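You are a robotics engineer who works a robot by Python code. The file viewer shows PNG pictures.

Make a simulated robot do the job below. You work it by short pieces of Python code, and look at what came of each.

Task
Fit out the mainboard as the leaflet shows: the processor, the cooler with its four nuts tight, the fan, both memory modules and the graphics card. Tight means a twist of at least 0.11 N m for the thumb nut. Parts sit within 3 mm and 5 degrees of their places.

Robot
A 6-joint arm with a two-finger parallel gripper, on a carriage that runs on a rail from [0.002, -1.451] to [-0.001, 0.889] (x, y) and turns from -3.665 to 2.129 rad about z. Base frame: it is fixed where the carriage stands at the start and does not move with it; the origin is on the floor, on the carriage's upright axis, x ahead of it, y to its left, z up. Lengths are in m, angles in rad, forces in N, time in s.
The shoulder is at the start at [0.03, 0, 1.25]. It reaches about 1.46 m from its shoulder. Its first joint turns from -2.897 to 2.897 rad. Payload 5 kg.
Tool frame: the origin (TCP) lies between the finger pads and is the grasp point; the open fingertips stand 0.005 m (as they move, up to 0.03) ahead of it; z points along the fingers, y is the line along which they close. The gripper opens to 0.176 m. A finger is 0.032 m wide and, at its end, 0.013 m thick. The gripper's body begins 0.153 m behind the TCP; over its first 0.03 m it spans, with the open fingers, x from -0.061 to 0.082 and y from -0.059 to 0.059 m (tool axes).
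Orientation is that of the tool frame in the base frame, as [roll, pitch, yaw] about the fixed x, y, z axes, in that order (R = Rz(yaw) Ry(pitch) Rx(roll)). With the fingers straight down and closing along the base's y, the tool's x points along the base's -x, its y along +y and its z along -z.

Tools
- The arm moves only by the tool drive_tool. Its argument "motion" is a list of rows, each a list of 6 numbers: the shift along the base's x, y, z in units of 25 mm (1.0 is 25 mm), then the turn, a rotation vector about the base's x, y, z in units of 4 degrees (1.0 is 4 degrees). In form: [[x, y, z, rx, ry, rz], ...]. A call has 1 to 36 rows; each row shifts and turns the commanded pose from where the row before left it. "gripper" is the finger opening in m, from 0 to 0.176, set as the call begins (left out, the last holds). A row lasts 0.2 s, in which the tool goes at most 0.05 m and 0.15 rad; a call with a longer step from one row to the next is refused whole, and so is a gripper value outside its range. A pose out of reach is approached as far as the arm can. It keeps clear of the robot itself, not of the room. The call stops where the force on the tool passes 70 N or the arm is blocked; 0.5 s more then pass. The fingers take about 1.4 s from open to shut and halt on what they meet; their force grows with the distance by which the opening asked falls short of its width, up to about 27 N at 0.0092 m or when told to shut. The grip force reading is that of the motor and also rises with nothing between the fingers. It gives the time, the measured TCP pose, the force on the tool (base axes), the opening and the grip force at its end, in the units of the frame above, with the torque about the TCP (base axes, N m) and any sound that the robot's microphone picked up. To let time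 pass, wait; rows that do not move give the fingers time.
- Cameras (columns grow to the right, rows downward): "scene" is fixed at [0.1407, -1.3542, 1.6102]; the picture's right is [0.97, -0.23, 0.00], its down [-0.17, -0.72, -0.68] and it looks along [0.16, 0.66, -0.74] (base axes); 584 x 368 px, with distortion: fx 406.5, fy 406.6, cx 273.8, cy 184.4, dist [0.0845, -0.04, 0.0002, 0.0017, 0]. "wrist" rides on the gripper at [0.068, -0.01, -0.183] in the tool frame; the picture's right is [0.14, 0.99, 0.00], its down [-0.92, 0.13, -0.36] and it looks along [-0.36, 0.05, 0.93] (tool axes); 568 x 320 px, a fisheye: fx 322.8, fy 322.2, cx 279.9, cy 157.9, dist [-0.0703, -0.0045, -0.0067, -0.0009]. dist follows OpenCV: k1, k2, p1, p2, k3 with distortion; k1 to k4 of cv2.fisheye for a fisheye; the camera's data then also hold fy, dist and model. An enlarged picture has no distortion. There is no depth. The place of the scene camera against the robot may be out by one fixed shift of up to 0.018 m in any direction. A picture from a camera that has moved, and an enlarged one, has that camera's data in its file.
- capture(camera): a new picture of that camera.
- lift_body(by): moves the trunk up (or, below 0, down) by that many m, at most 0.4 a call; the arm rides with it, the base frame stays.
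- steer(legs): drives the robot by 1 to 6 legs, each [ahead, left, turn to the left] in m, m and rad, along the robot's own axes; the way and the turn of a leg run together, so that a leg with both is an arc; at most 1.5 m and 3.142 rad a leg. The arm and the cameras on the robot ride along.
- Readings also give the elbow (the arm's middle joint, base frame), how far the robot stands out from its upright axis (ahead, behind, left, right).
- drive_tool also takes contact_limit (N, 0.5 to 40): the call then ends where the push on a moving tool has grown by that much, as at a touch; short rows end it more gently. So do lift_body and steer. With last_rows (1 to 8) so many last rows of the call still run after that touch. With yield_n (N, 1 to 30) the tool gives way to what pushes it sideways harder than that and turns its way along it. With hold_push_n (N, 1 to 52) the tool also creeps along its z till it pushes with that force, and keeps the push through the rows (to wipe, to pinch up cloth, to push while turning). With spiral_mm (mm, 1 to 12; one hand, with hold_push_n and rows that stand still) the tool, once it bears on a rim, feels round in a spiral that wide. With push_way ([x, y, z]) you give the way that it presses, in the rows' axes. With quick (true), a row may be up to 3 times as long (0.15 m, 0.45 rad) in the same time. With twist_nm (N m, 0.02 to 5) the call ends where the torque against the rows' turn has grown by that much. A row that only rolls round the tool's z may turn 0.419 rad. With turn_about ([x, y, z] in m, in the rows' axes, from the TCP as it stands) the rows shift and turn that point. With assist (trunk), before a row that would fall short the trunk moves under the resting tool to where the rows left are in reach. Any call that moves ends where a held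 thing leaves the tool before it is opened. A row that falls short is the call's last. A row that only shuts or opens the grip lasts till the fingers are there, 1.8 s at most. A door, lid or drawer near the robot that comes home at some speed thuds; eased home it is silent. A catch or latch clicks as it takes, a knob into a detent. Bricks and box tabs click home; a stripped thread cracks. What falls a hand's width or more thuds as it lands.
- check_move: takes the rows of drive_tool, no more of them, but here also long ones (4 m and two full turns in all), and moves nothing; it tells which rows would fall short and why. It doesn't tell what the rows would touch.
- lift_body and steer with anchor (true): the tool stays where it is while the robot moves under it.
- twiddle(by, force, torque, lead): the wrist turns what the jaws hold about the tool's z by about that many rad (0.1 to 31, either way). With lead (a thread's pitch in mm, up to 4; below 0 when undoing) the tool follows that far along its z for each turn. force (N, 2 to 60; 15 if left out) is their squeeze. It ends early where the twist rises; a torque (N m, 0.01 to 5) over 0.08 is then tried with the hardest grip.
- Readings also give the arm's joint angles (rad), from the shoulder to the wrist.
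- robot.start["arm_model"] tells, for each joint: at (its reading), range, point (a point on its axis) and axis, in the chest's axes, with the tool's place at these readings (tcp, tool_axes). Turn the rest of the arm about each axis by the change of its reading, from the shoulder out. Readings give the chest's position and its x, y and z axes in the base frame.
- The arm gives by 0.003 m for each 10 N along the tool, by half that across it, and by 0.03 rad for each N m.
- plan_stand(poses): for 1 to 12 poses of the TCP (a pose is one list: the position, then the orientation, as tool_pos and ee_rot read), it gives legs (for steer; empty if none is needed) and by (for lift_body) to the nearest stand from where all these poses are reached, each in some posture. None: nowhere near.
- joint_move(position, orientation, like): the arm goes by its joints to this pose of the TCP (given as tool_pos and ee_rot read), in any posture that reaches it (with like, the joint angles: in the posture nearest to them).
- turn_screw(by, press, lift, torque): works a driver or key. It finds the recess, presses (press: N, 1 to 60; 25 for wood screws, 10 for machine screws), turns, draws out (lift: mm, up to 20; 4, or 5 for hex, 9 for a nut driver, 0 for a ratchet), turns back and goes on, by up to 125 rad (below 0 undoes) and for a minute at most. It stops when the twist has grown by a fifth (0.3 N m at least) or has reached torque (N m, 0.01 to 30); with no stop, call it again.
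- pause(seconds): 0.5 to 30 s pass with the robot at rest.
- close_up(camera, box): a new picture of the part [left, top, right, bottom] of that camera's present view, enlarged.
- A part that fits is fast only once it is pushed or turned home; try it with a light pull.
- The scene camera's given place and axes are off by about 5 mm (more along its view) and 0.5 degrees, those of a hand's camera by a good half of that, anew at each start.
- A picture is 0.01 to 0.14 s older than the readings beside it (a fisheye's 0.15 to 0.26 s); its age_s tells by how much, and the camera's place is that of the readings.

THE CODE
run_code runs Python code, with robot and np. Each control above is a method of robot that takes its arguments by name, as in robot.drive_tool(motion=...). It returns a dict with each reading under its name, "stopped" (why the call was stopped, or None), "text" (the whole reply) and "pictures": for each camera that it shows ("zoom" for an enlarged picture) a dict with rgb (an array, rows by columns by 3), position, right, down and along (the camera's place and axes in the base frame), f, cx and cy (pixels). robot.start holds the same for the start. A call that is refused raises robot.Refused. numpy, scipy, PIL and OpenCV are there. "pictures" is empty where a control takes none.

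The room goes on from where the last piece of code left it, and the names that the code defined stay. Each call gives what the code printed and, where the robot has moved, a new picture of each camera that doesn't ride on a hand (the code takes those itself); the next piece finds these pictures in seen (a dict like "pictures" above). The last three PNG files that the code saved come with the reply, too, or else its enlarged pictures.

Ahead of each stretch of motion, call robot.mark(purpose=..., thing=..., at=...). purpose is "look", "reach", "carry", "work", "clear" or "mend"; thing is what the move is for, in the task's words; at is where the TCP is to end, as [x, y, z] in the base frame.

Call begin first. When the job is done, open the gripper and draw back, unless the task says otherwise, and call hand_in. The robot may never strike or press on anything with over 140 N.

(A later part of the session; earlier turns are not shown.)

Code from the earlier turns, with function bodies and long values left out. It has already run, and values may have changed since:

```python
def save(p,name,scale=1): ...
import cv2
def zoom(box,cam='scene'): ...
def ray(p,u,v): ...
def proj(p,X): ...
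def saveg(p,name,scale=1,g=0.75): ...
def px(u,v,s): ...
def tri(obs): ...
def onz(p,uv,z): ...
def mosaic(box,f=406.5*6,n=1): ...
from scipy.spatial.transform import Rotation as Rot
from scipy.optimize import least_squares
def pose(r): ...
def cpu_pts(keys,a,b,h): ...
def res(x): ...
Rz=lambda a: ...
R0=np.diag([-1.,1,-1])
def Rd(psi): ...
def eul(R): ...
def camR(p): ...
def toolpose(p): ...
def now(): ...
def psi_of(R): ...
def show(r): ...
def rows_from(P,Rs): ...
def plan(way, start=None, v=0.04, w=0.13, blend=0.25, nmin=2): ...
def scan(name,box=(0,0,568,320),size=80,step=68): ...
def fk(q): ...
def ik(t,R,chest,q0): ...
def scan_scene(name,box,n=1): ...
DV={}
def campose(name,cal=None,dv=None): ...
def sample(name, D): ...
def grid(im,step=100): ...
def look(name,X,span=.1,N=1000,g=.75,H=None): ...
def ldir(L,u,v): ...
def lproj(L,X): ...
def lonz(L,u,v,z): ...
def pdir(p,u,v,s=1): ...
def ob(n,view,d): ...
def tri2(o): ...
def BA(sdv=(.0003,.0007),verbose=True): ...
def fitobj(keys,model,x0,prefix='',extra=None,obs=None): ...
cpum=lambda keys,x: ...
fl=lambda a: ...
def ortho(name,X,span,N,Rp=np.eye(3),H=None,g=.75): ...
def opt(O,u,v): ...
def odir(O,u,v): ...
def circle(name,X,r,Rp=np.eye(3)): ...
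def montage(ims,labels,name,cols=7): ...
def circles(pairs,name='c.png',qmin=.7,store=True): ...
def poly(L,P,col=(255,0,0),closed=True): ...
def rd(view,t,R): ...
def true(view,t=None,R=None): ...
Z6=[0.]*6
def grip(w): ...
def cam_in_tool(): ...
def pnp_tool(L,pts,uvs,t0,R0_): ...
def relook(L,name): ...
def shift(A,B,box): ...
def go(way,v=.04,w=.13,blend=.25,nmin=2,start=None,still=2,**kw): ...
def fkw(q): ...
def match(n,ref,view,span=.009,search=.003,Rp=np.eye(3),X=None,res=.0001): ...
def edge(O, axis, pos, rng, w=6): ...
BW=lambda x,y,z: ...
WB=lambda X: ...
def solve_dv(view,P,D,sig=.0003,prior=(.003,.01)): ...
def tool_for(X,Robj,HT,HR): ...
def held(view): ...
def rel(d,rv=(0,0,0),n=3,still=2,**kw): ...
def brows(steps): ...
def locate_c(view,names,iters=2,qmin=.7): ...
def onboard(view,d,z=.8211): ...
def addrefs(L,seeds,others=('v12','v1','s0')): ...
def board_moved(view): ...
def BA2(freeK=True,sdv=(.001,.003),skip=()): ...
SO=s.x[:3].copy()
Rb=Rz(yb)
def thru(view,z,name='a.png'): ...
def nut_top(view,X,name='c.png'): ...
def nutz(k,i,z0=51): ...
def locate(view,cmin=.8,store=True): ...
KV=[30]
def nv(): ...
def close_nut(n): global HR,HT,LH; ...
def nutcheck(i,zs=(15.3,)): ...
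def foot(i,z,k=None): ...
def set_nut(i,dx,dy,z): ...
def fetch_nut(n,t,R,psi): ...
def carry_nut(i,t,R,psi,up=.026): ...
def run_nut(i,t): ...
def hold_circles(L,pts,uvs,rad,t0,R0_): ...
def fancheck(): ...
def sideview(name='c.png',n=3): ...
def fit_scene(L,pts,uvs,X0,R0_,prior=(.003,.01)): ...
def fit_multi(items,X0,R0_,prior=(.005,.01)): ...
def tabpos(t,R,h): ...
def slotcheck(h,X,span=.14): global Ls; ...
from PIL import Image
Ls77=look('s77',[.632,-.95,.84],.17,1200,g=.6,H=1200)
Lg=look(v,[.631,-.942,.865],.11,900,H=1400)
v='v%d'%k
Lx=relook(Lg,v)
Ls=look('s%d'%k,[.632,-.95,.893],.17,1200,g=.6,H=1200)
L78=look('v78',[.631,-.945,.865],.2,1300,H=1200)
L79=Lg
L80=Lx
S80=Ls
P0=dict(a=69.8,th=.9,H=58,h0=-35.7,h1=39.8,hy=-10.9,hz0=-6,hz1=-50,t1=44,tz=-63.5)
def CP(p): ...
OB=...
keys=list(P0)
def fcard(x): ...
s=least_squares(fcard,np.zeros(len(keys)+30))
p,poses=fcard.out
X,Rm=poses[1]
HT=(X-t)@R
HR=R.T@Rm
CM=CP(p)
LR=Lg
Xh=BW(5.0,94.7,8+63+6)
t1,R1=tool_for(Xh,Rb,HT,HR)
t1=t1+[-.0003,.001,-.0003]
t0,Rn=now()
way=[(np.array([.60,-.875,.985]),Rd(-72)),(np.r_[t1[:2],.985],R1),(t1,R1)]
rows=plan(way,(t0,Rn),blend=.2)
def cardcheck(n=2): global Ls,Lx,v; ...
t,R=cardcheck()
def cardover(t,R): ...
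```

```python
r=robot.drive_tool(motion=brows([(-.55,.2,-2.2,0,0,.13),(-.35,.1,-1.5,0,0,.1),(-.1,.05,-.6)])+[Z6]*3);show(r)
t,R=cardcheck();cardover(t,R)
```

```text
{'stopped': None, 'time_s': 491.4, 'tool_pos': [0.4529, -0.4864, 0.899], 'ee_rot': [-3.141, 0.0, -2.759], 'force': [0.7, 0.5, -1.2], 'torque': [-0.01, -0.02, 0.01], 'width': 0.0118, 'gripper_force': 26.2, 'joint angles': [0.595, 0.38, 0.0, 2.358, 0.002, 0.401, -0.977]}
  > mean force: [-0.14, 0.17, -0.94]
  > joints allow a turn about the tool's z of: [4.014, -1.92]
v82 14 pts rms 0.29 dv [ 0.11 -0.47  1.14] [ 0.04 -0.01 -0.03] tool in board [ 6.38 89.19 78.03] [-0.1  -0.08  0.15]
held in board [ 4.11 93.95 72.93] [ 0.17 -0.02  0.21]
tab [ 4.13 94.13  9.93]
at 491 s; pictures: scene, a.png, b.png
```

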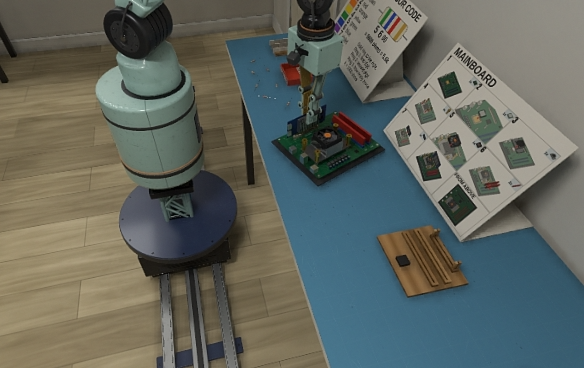

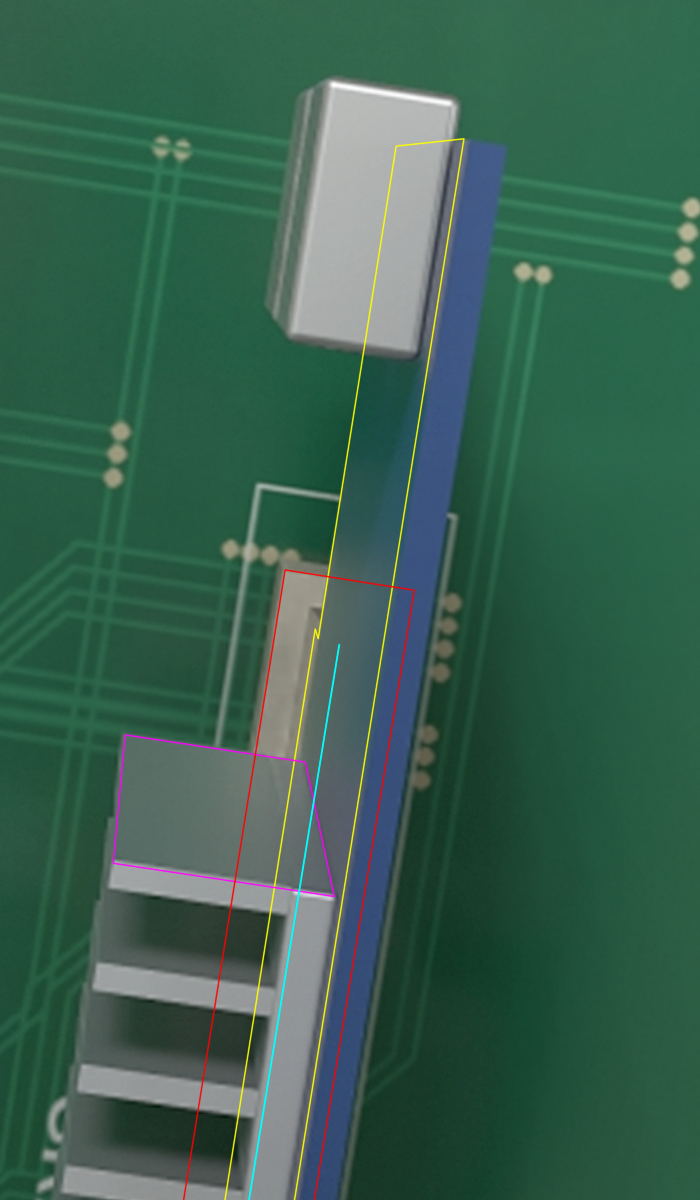

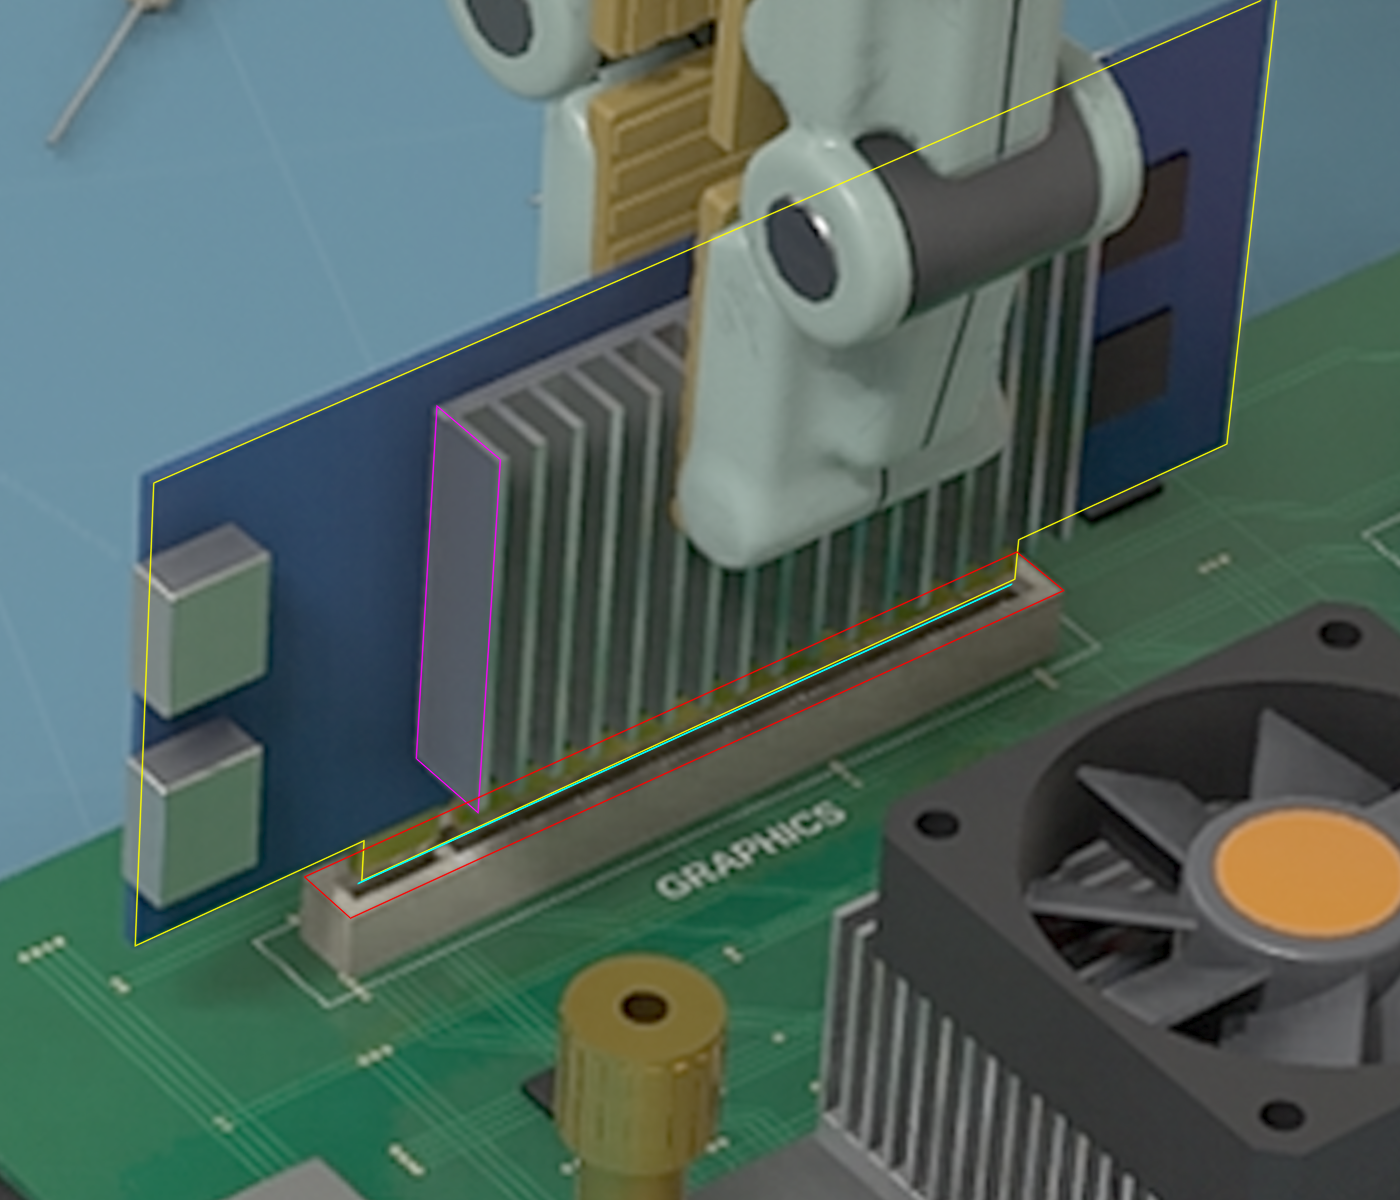

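```python
r=robot.drive_tool(motion=brows([(.7,.5,-.5,0,0,-.08)])+[Z6]*3);show(r)
t,R=cardcheck(1)
e=np.array([5.0,94.7,3])-tabpos(t,R,.063);print('err',e)
if abs(e[0])<.7 and abs(e[1])<.55:
    robot.mark(purpose='work',thing='graphics card',at=fl(t+Rb@e*1e-3))
    r=robot.drive_tool(motion=brows([(e[0]*.7,e[1]*.7,-1)]+[(0,0,-1)]*9)+[Z6]*3,contact_limit=10);show(r)
    t,R=cardcheck()
cardover(t,R)
```

```text
{'stopped': None, 'time_s': 492.3, 'tool_pos': [0.4527, -0.4838, 0.8993], 'ee_rot': [3.141, 0.0, -2.759], 'force': [0.6, 0.5, -2.1], 'torque': [0.02, 0.01, 0.0], 'width': 0.0118, 'gripper_force': 26.5, 'joint angles': [0.593, 0.38, 0.0, 2.36, 0.003, 0.4, -0.976]}
  > mean force: [0.27, 0.34, -1.08]
  > joints allow a turn about the tool's z of: [4.014, -1.92]
v83 14 pts rms 0.34 dv [-0.42  0.36  0.25] [-0.05  0.05  0.05] tool in board [ 7.28 90.42 77.6 ] [-0.07 -0.11  0.15]
held in board [ 5.01 95.18 72.5 ] [ 0.2  -0.05  0.22]
tab [ 5.06 95.41  9.5 ]
err [-0.0588 -0.7081 -6.4977]
at 492 s; pictures: scene, a.png, b.png
```

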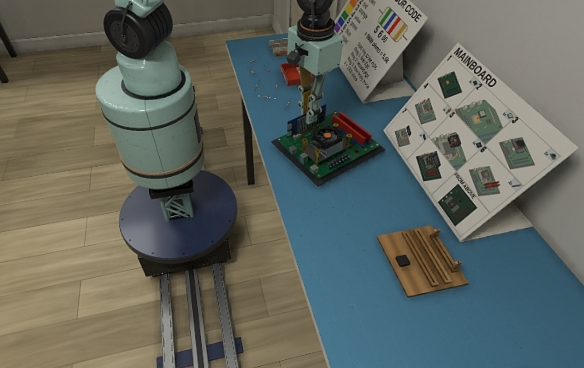

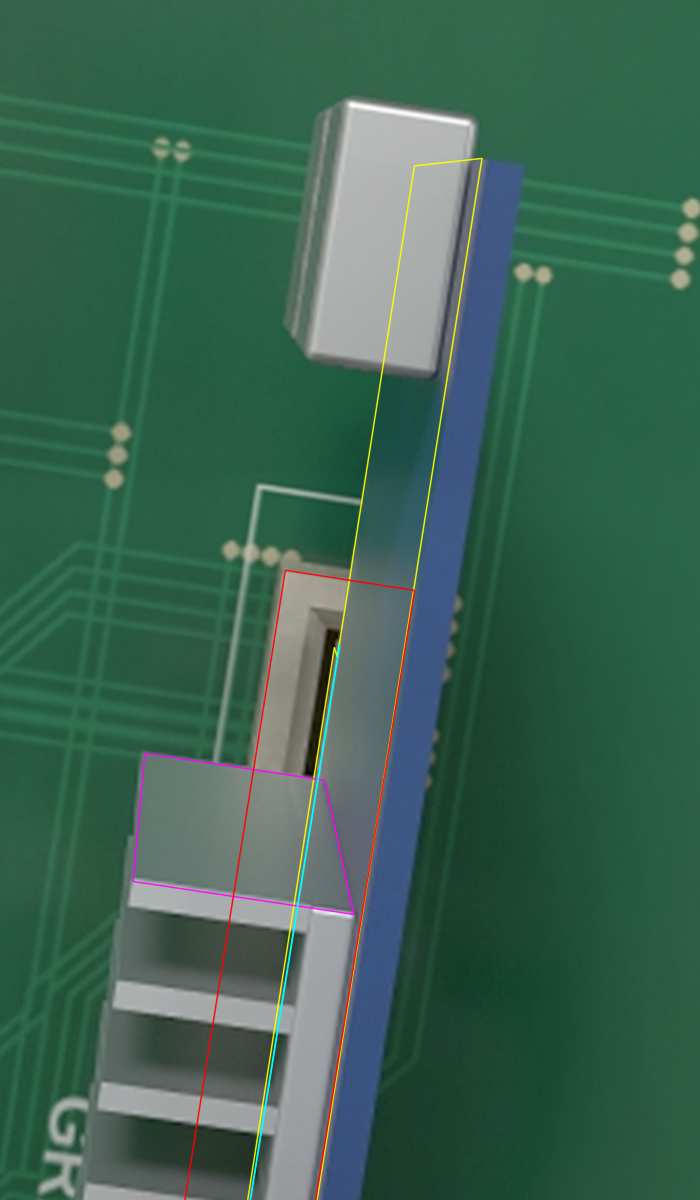

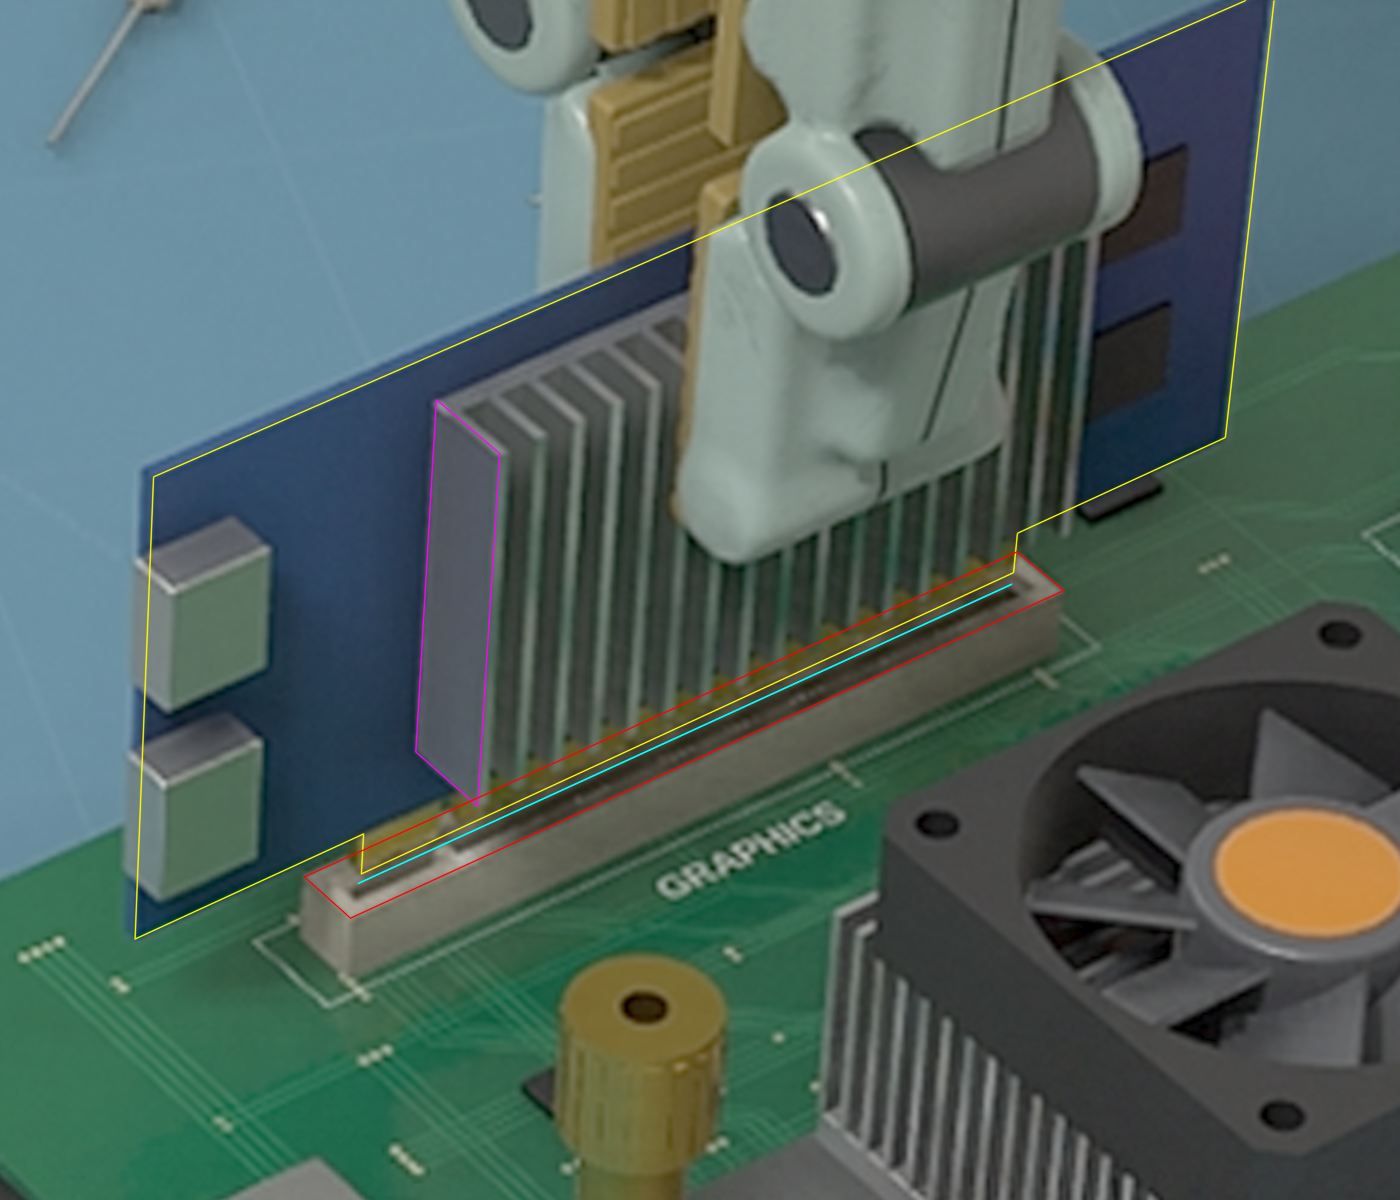

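```python
robot.mark(purpose='work',thing='graphics card',at=fl(t+Rb@e*1e-3))
r=robot.drive_tool(motion=brows([(0,-.35,-.8)]+[(0,0,-1)]*9)+[Z6]*3,contact_limit=10);show(r)
t,R=cardcheck();cardover(t,R)
```

```text
{'stopped': "stopped in row 9: the force on the tool changed by as much as was asked; the commanded pose now lies on the row's line, as far along as the tool got", 'time_s': 494.6, 'tool_pos': [0.453, -0.4831, 0.8916], 'ee_rot': [3.141, 0.0, -2.759], 'force': [0.4, 0.0, -3.0], 'torque': [0.01, -0.08, -0.04], 'width': 0.0118, 'gripper_force': 26.8, 'joint angles': [0.593, 0.393, 0.0, 2.363, 0.003, 0.384, -0.977]}
  > joints allow a turn about the tool's z of: [4.014, -1.92]
  > heard: snap
  > stopped in row 9: the force on the tool changed by as much as was asked; the commanded pose now lies on the row's line, as far along as the tool got
v84 14 pts rms 0.32 dv [ 1.24 -1.33  0.66] [-0.04 -0.04 -0.02] tool in board [ 7.3  89.9  71.04] [-0.06 -0.13  0.08]
held in board [ 5.04 94.67 65.93] [ 0.21 -0.07  0.15]
tab [ 5.12 94.9   2.93]
at 495 s; pictures: scene, a.png, b.png
```

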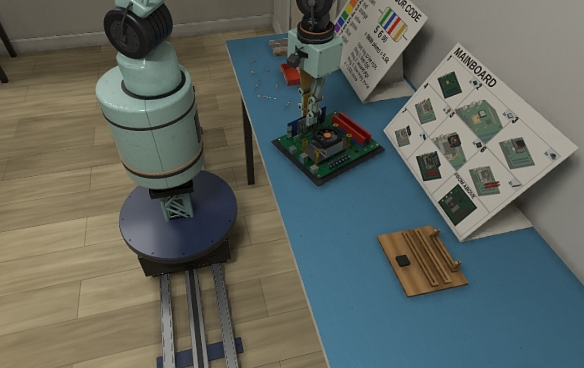

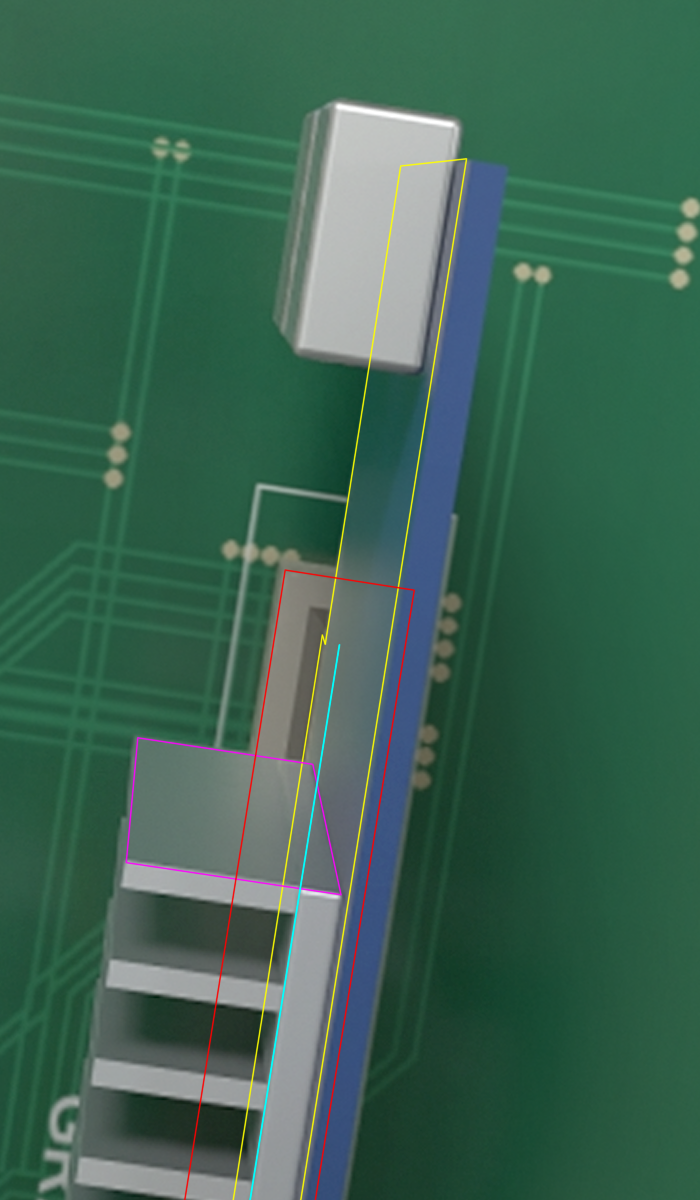

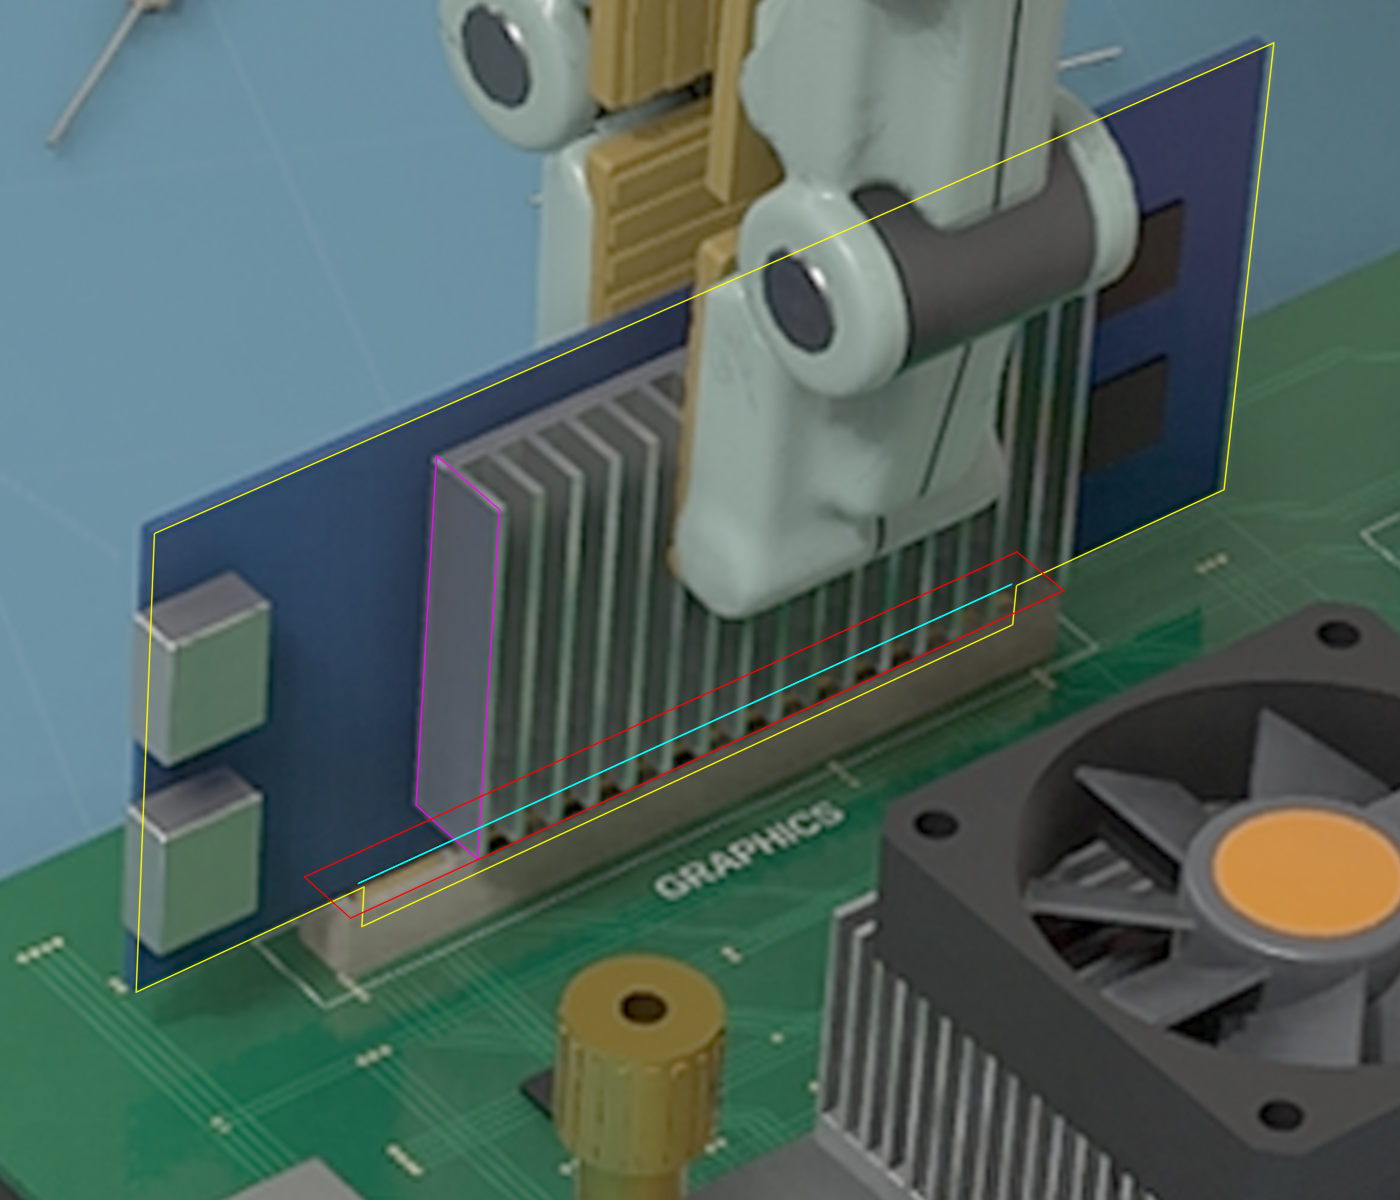

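```python
r=robot.drive_tool(motion=brows([(0,0,.7)])+[Z6]*4);show(r)
t,R=cardcheck(1)
```

```text
{'stopped': None, 'time_s': 495.7, 'tool_pos': [0.453, -0.4831, 0.8916], 'ee_rot': [3.141, 0.0, -2.759], 'force': [-0.6, 0.2, -6.7], 'torque': [0.01, -0.03, -0.01], 'width': 0.0118, 'gripper_force': 26.4, 'joint angles': [0.593, 0.393, 0.0, 2.363, 0.003, 0.384, -0.977]}
  > mean force: [-0.04, -0.26, -6.24]
  > joints allow a turn about the tool's z of: [4.014, -1.92]
v85 14 pts rms 0.31 dv [ 1.25 -1.34  0.67] [-0.04 -0.03 -0.02] tool in board [ 7.31 89.89 71.05] [-0.05 -0.12  0.08]
held in board [ 5.05 94.66 65.94] [ 0.22 -0.06  0.15]
tab [ 5.12 94.9   2.94]
at 496 s; pictures: scene, a.png, b.png
```

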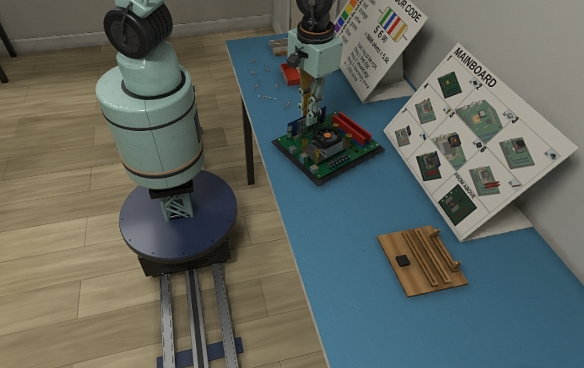

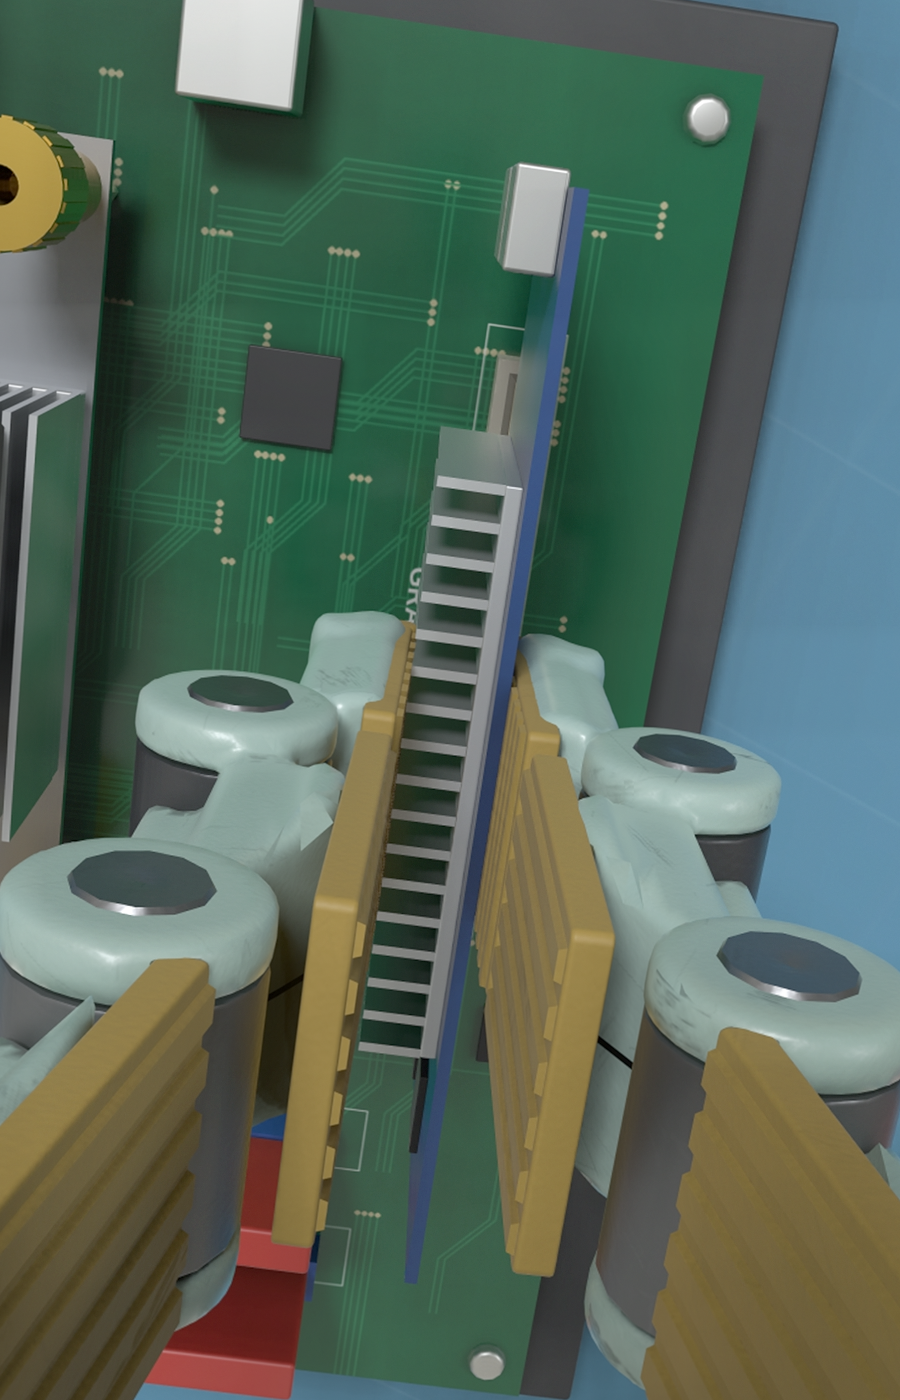

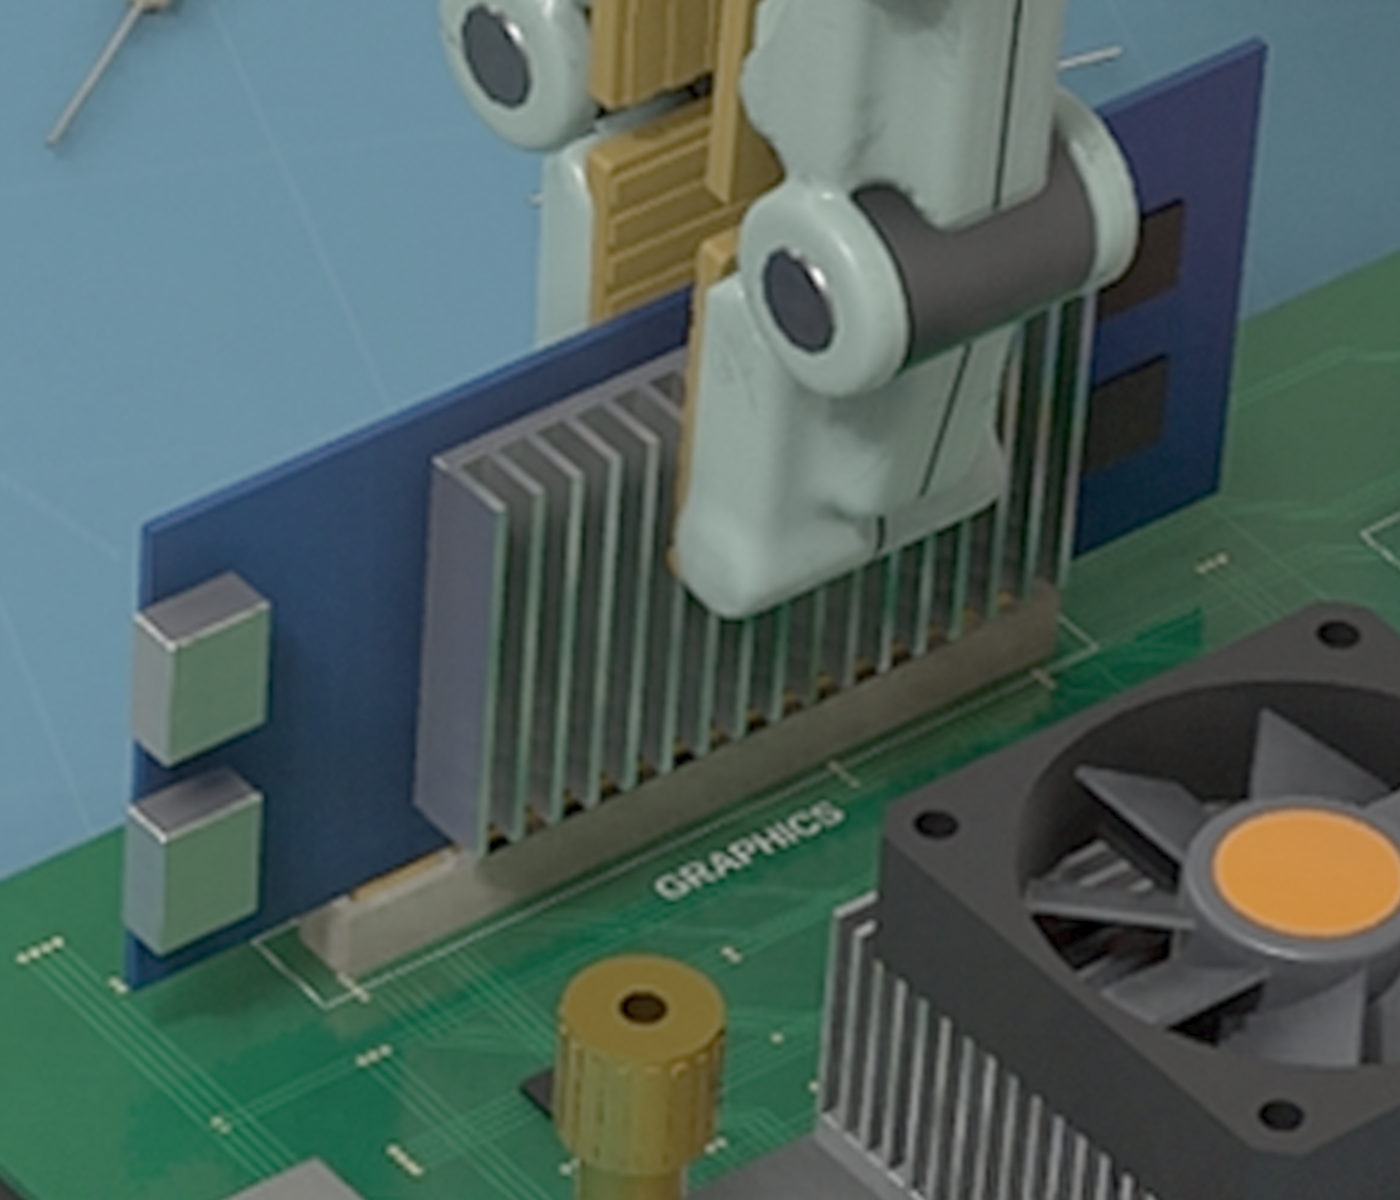

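```python
t0,Rn=now()
up=np.r_[t0[:2],1.06]
robot.mark(purpose='clear',thing='graphics card',at=fl(up))
rows=brows([(0,0,-1.5)])+[Z6]*3+plan([(up,Rn)],(t0,Rn))+[Z6]*3
r=robot.drive_tool(motion=rows,gripper=.04);show(r)
k=nv();v='v%d'%k;scan(v);t,R=locate(v)
scan_scene('s%d'%k,[265,95,395,195],n=2)
Ls=look('s%d'%k,BW(25,15,20),.32,1400,g=.7,H=1100);save(Ls,'b.png')
La=look(v,BW(25,20,20),.29,1300,H=1300);save(La,'a.png')
scan_scene('s99',[380,35,580,245])
Ll=look('s99',[.76,-.77,.91],.46,1500,g=.9,H=1400);save(Ll,'c.png')
```

```text
{'stopped': None, 'time_s': 498.6, 'tool_pos': [0.4536, -0.4841, 1.061], 'ee_rot': [-3.141, 0.001, -2.759], 'force': [1.4, 0.0, -0.2], 'torque': [0.02, 0.01, 0.02], 'width': 0.04, 'gripper_force': 0.0, 'joint angles': [0.593, 0.154, 0.0, 2.203, 0.002, 0.782, -0.976]}
  > mean force: [0.13, -0.21, 0.31]
  > joints allow a turn about the tool's z of: [3.84, -1.92]
v86 17 pts rms 0.18 dv [ 1.69 -0.8  -0.98] [-0.09  0.02 -0.08] tool in board [  7.56  90.07 239.67] [-0.12 -0.13  0.07]
at 499 s; pictures: scene, b.png, a.png, c.png
```

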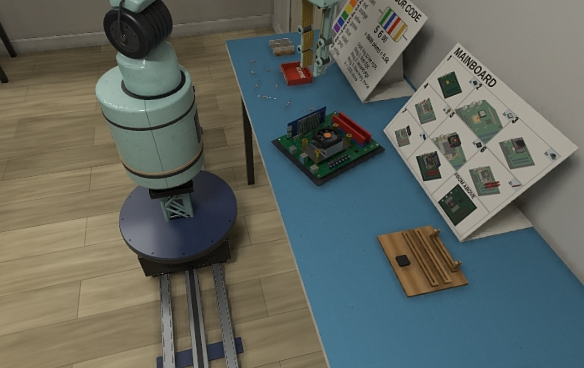

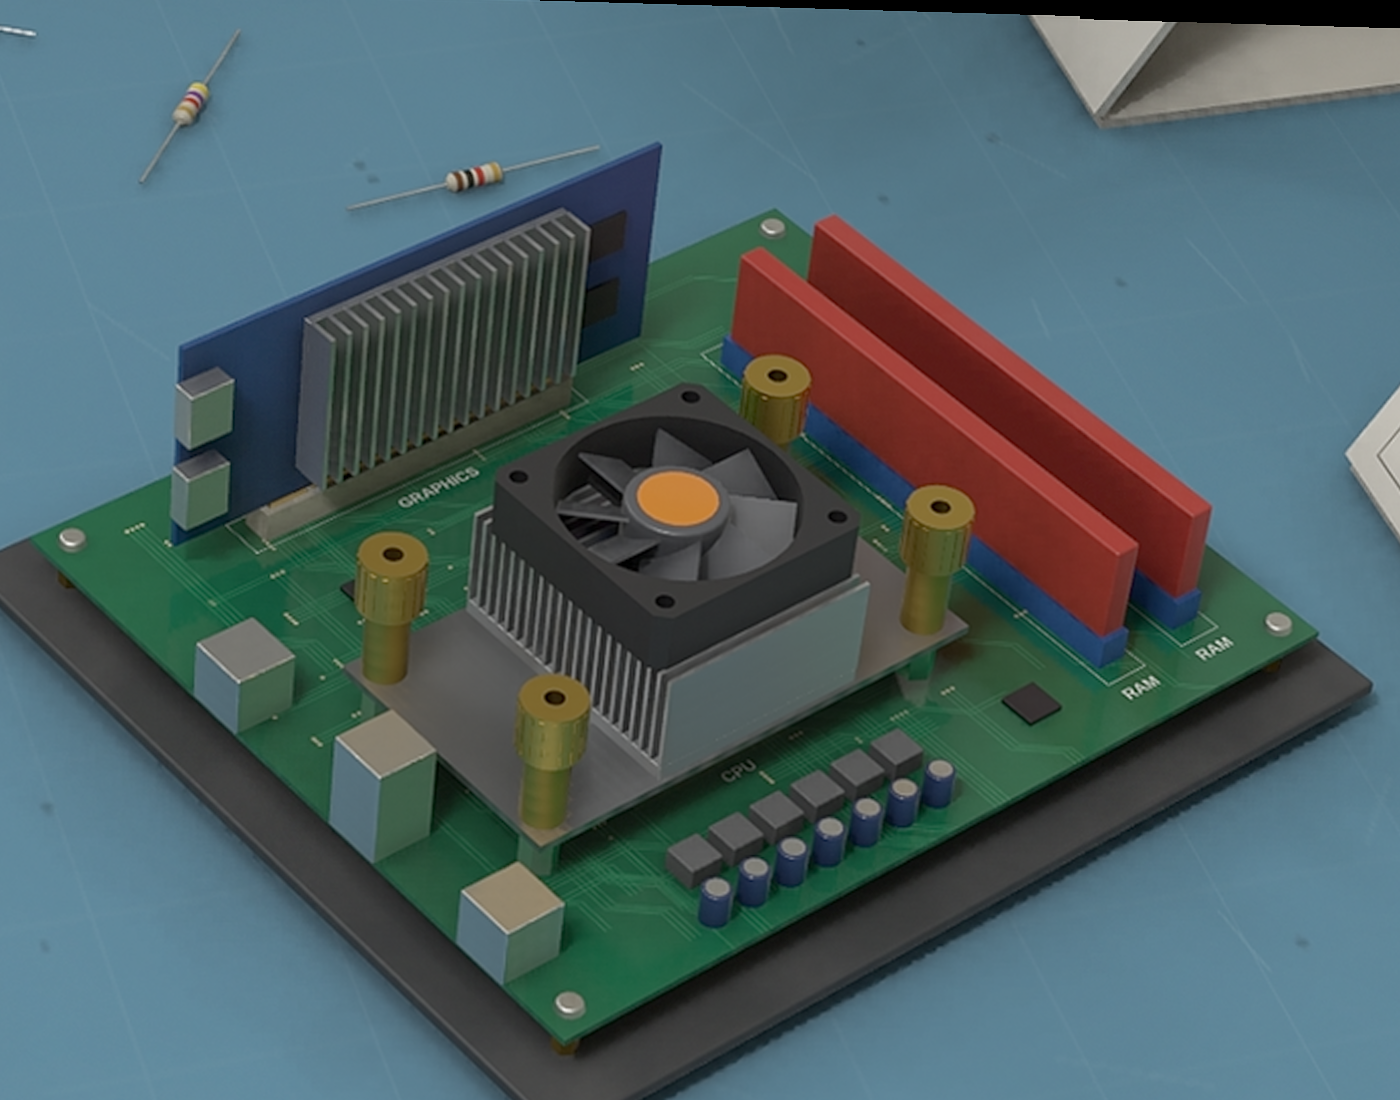

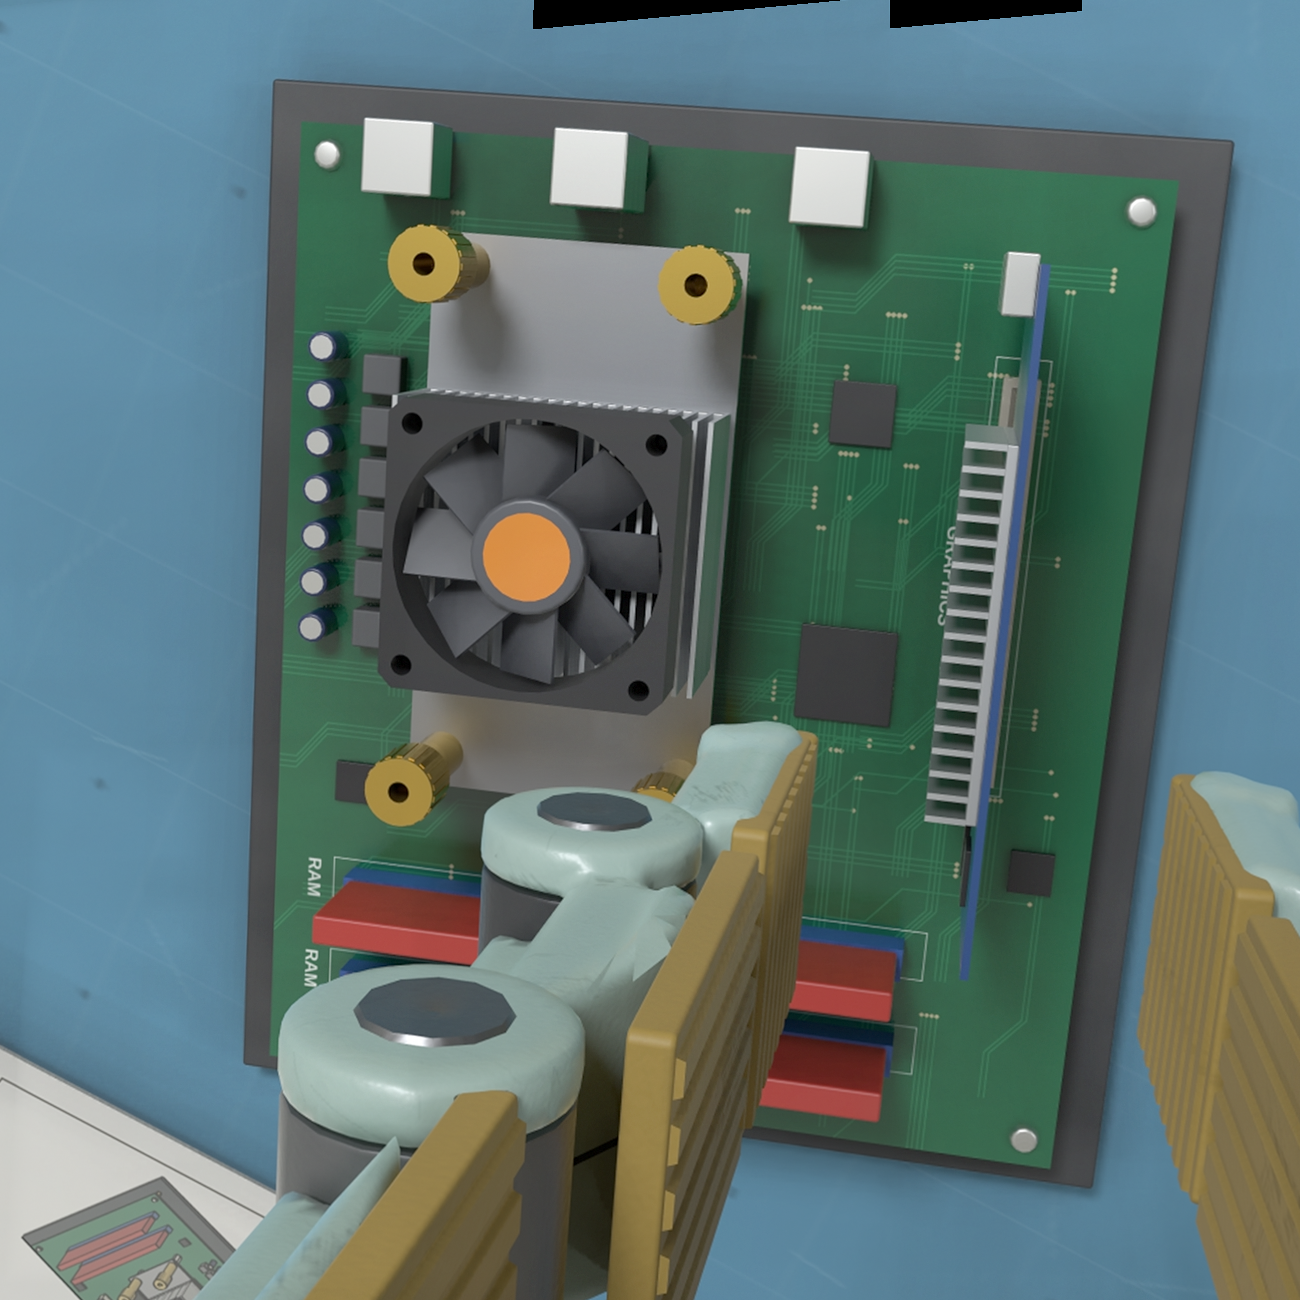

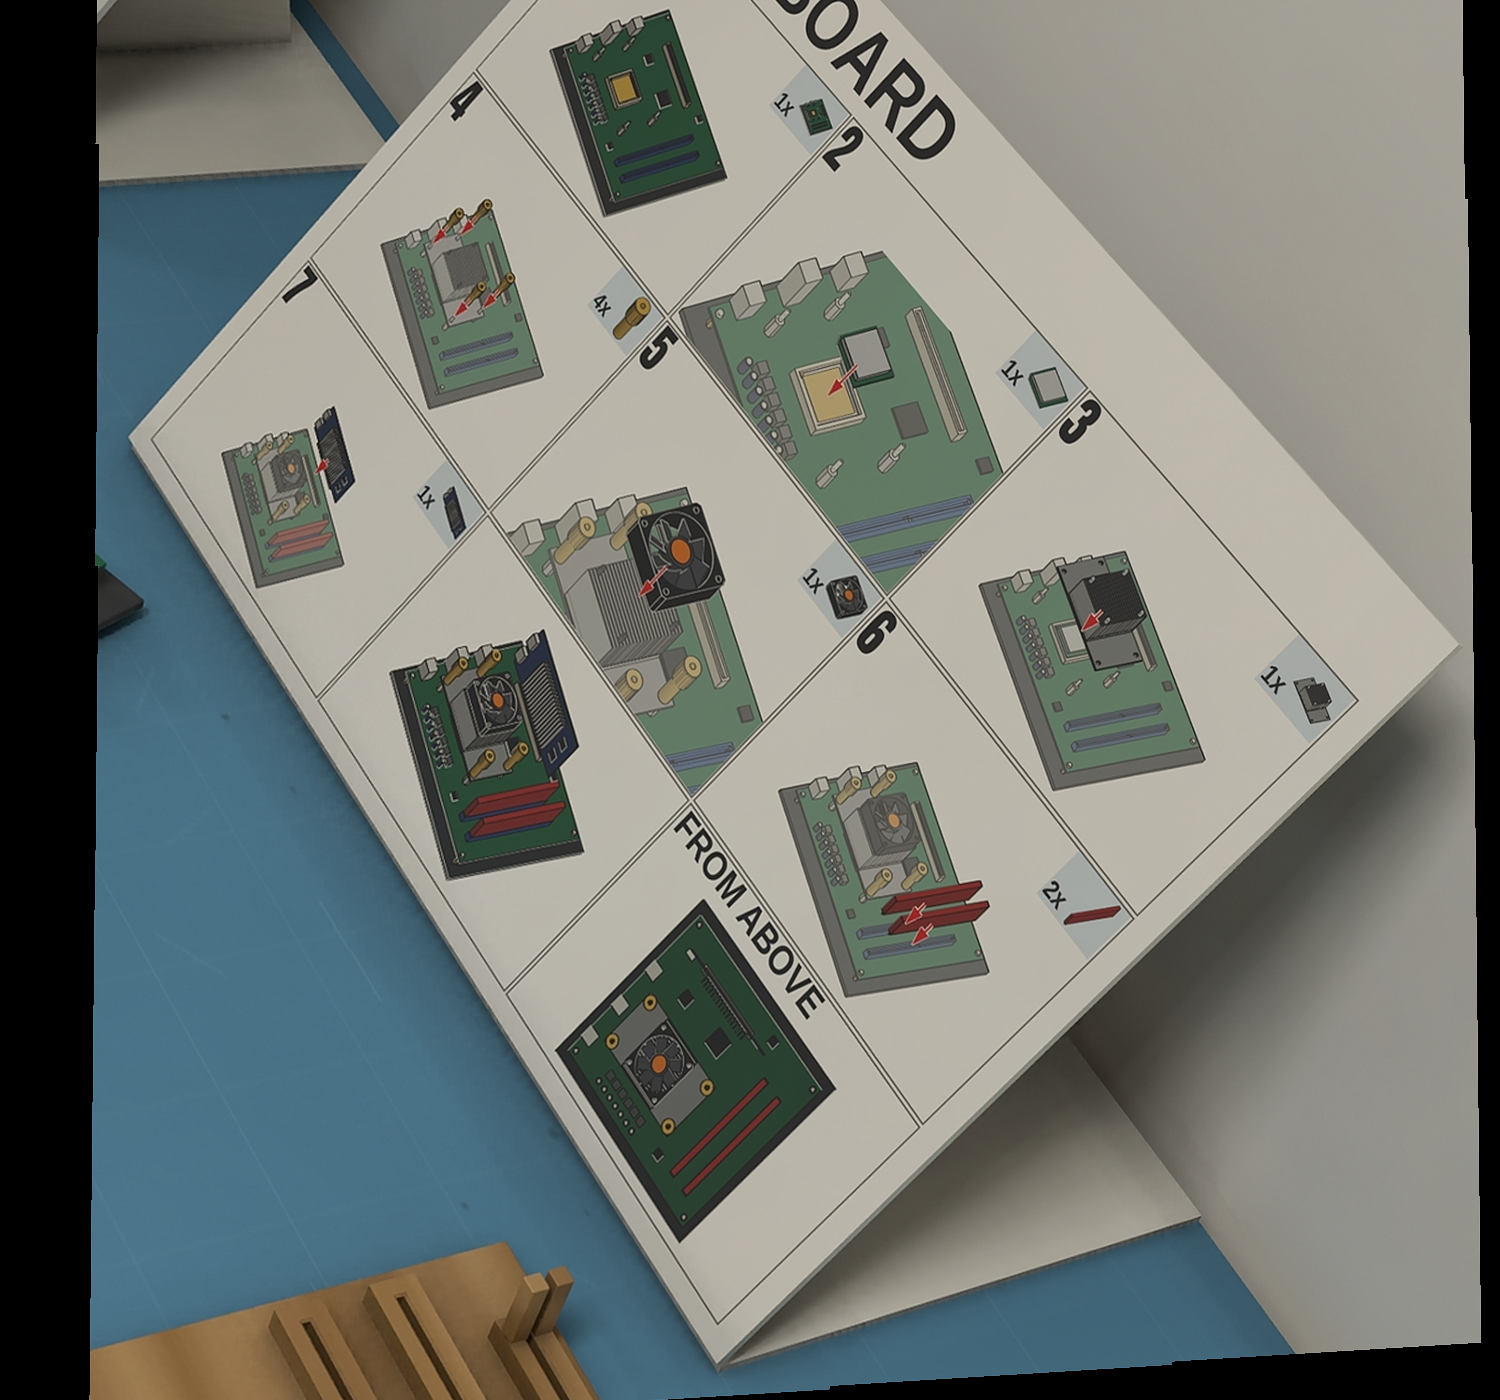

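```python
a=robot.start['pictures']['scene']['rgb'];b=robot.capture(camera='scene')['pictures']['scene']['rgb']
Image.fromarray(cv2.resize(np.hstack([a[:,215:],b[:,215:]]).astype(np.uint8),None,fx=2.3,fy=2.3,interpolation=cv2.INTER_CUBIC)).save('a.png')
print('fan',[WB(lonz(La,*u,SO[2]+.059)).round(1) for u in((412,423),(657,445),(639,691),(401,664))])
print('nuts',[WB(tri2({v:ldir(La,*u),Ls['name']:ldir(Ls,*w)})[0]).round(1) for u,w in(((423,263),(554,697)),((695,285),(393,554)),((398,792),(940,507)))])
print('card',[WB(lonz(La,*u,SO[2]+.066)).round(1) for u in((1045,265),(965,979))])
```

```text
fan [array([-24.5, -25.8,  59. ]), array([-24.6,  24.3,  59. ]), array([25.2, 24.4, 59. ]), array([ 25.2, -25.6,  59. ])]
nuts [array([-56. , -28. ,  49.1]), array([-55.9,  27.8,  48.8]), array([ 55.8, -27.9,  48.9])]
card [array([-64.7,  94.6,  66. ]), array([74.6, 95.3, 66. ])]
at 499 s; pictures: a.png
```

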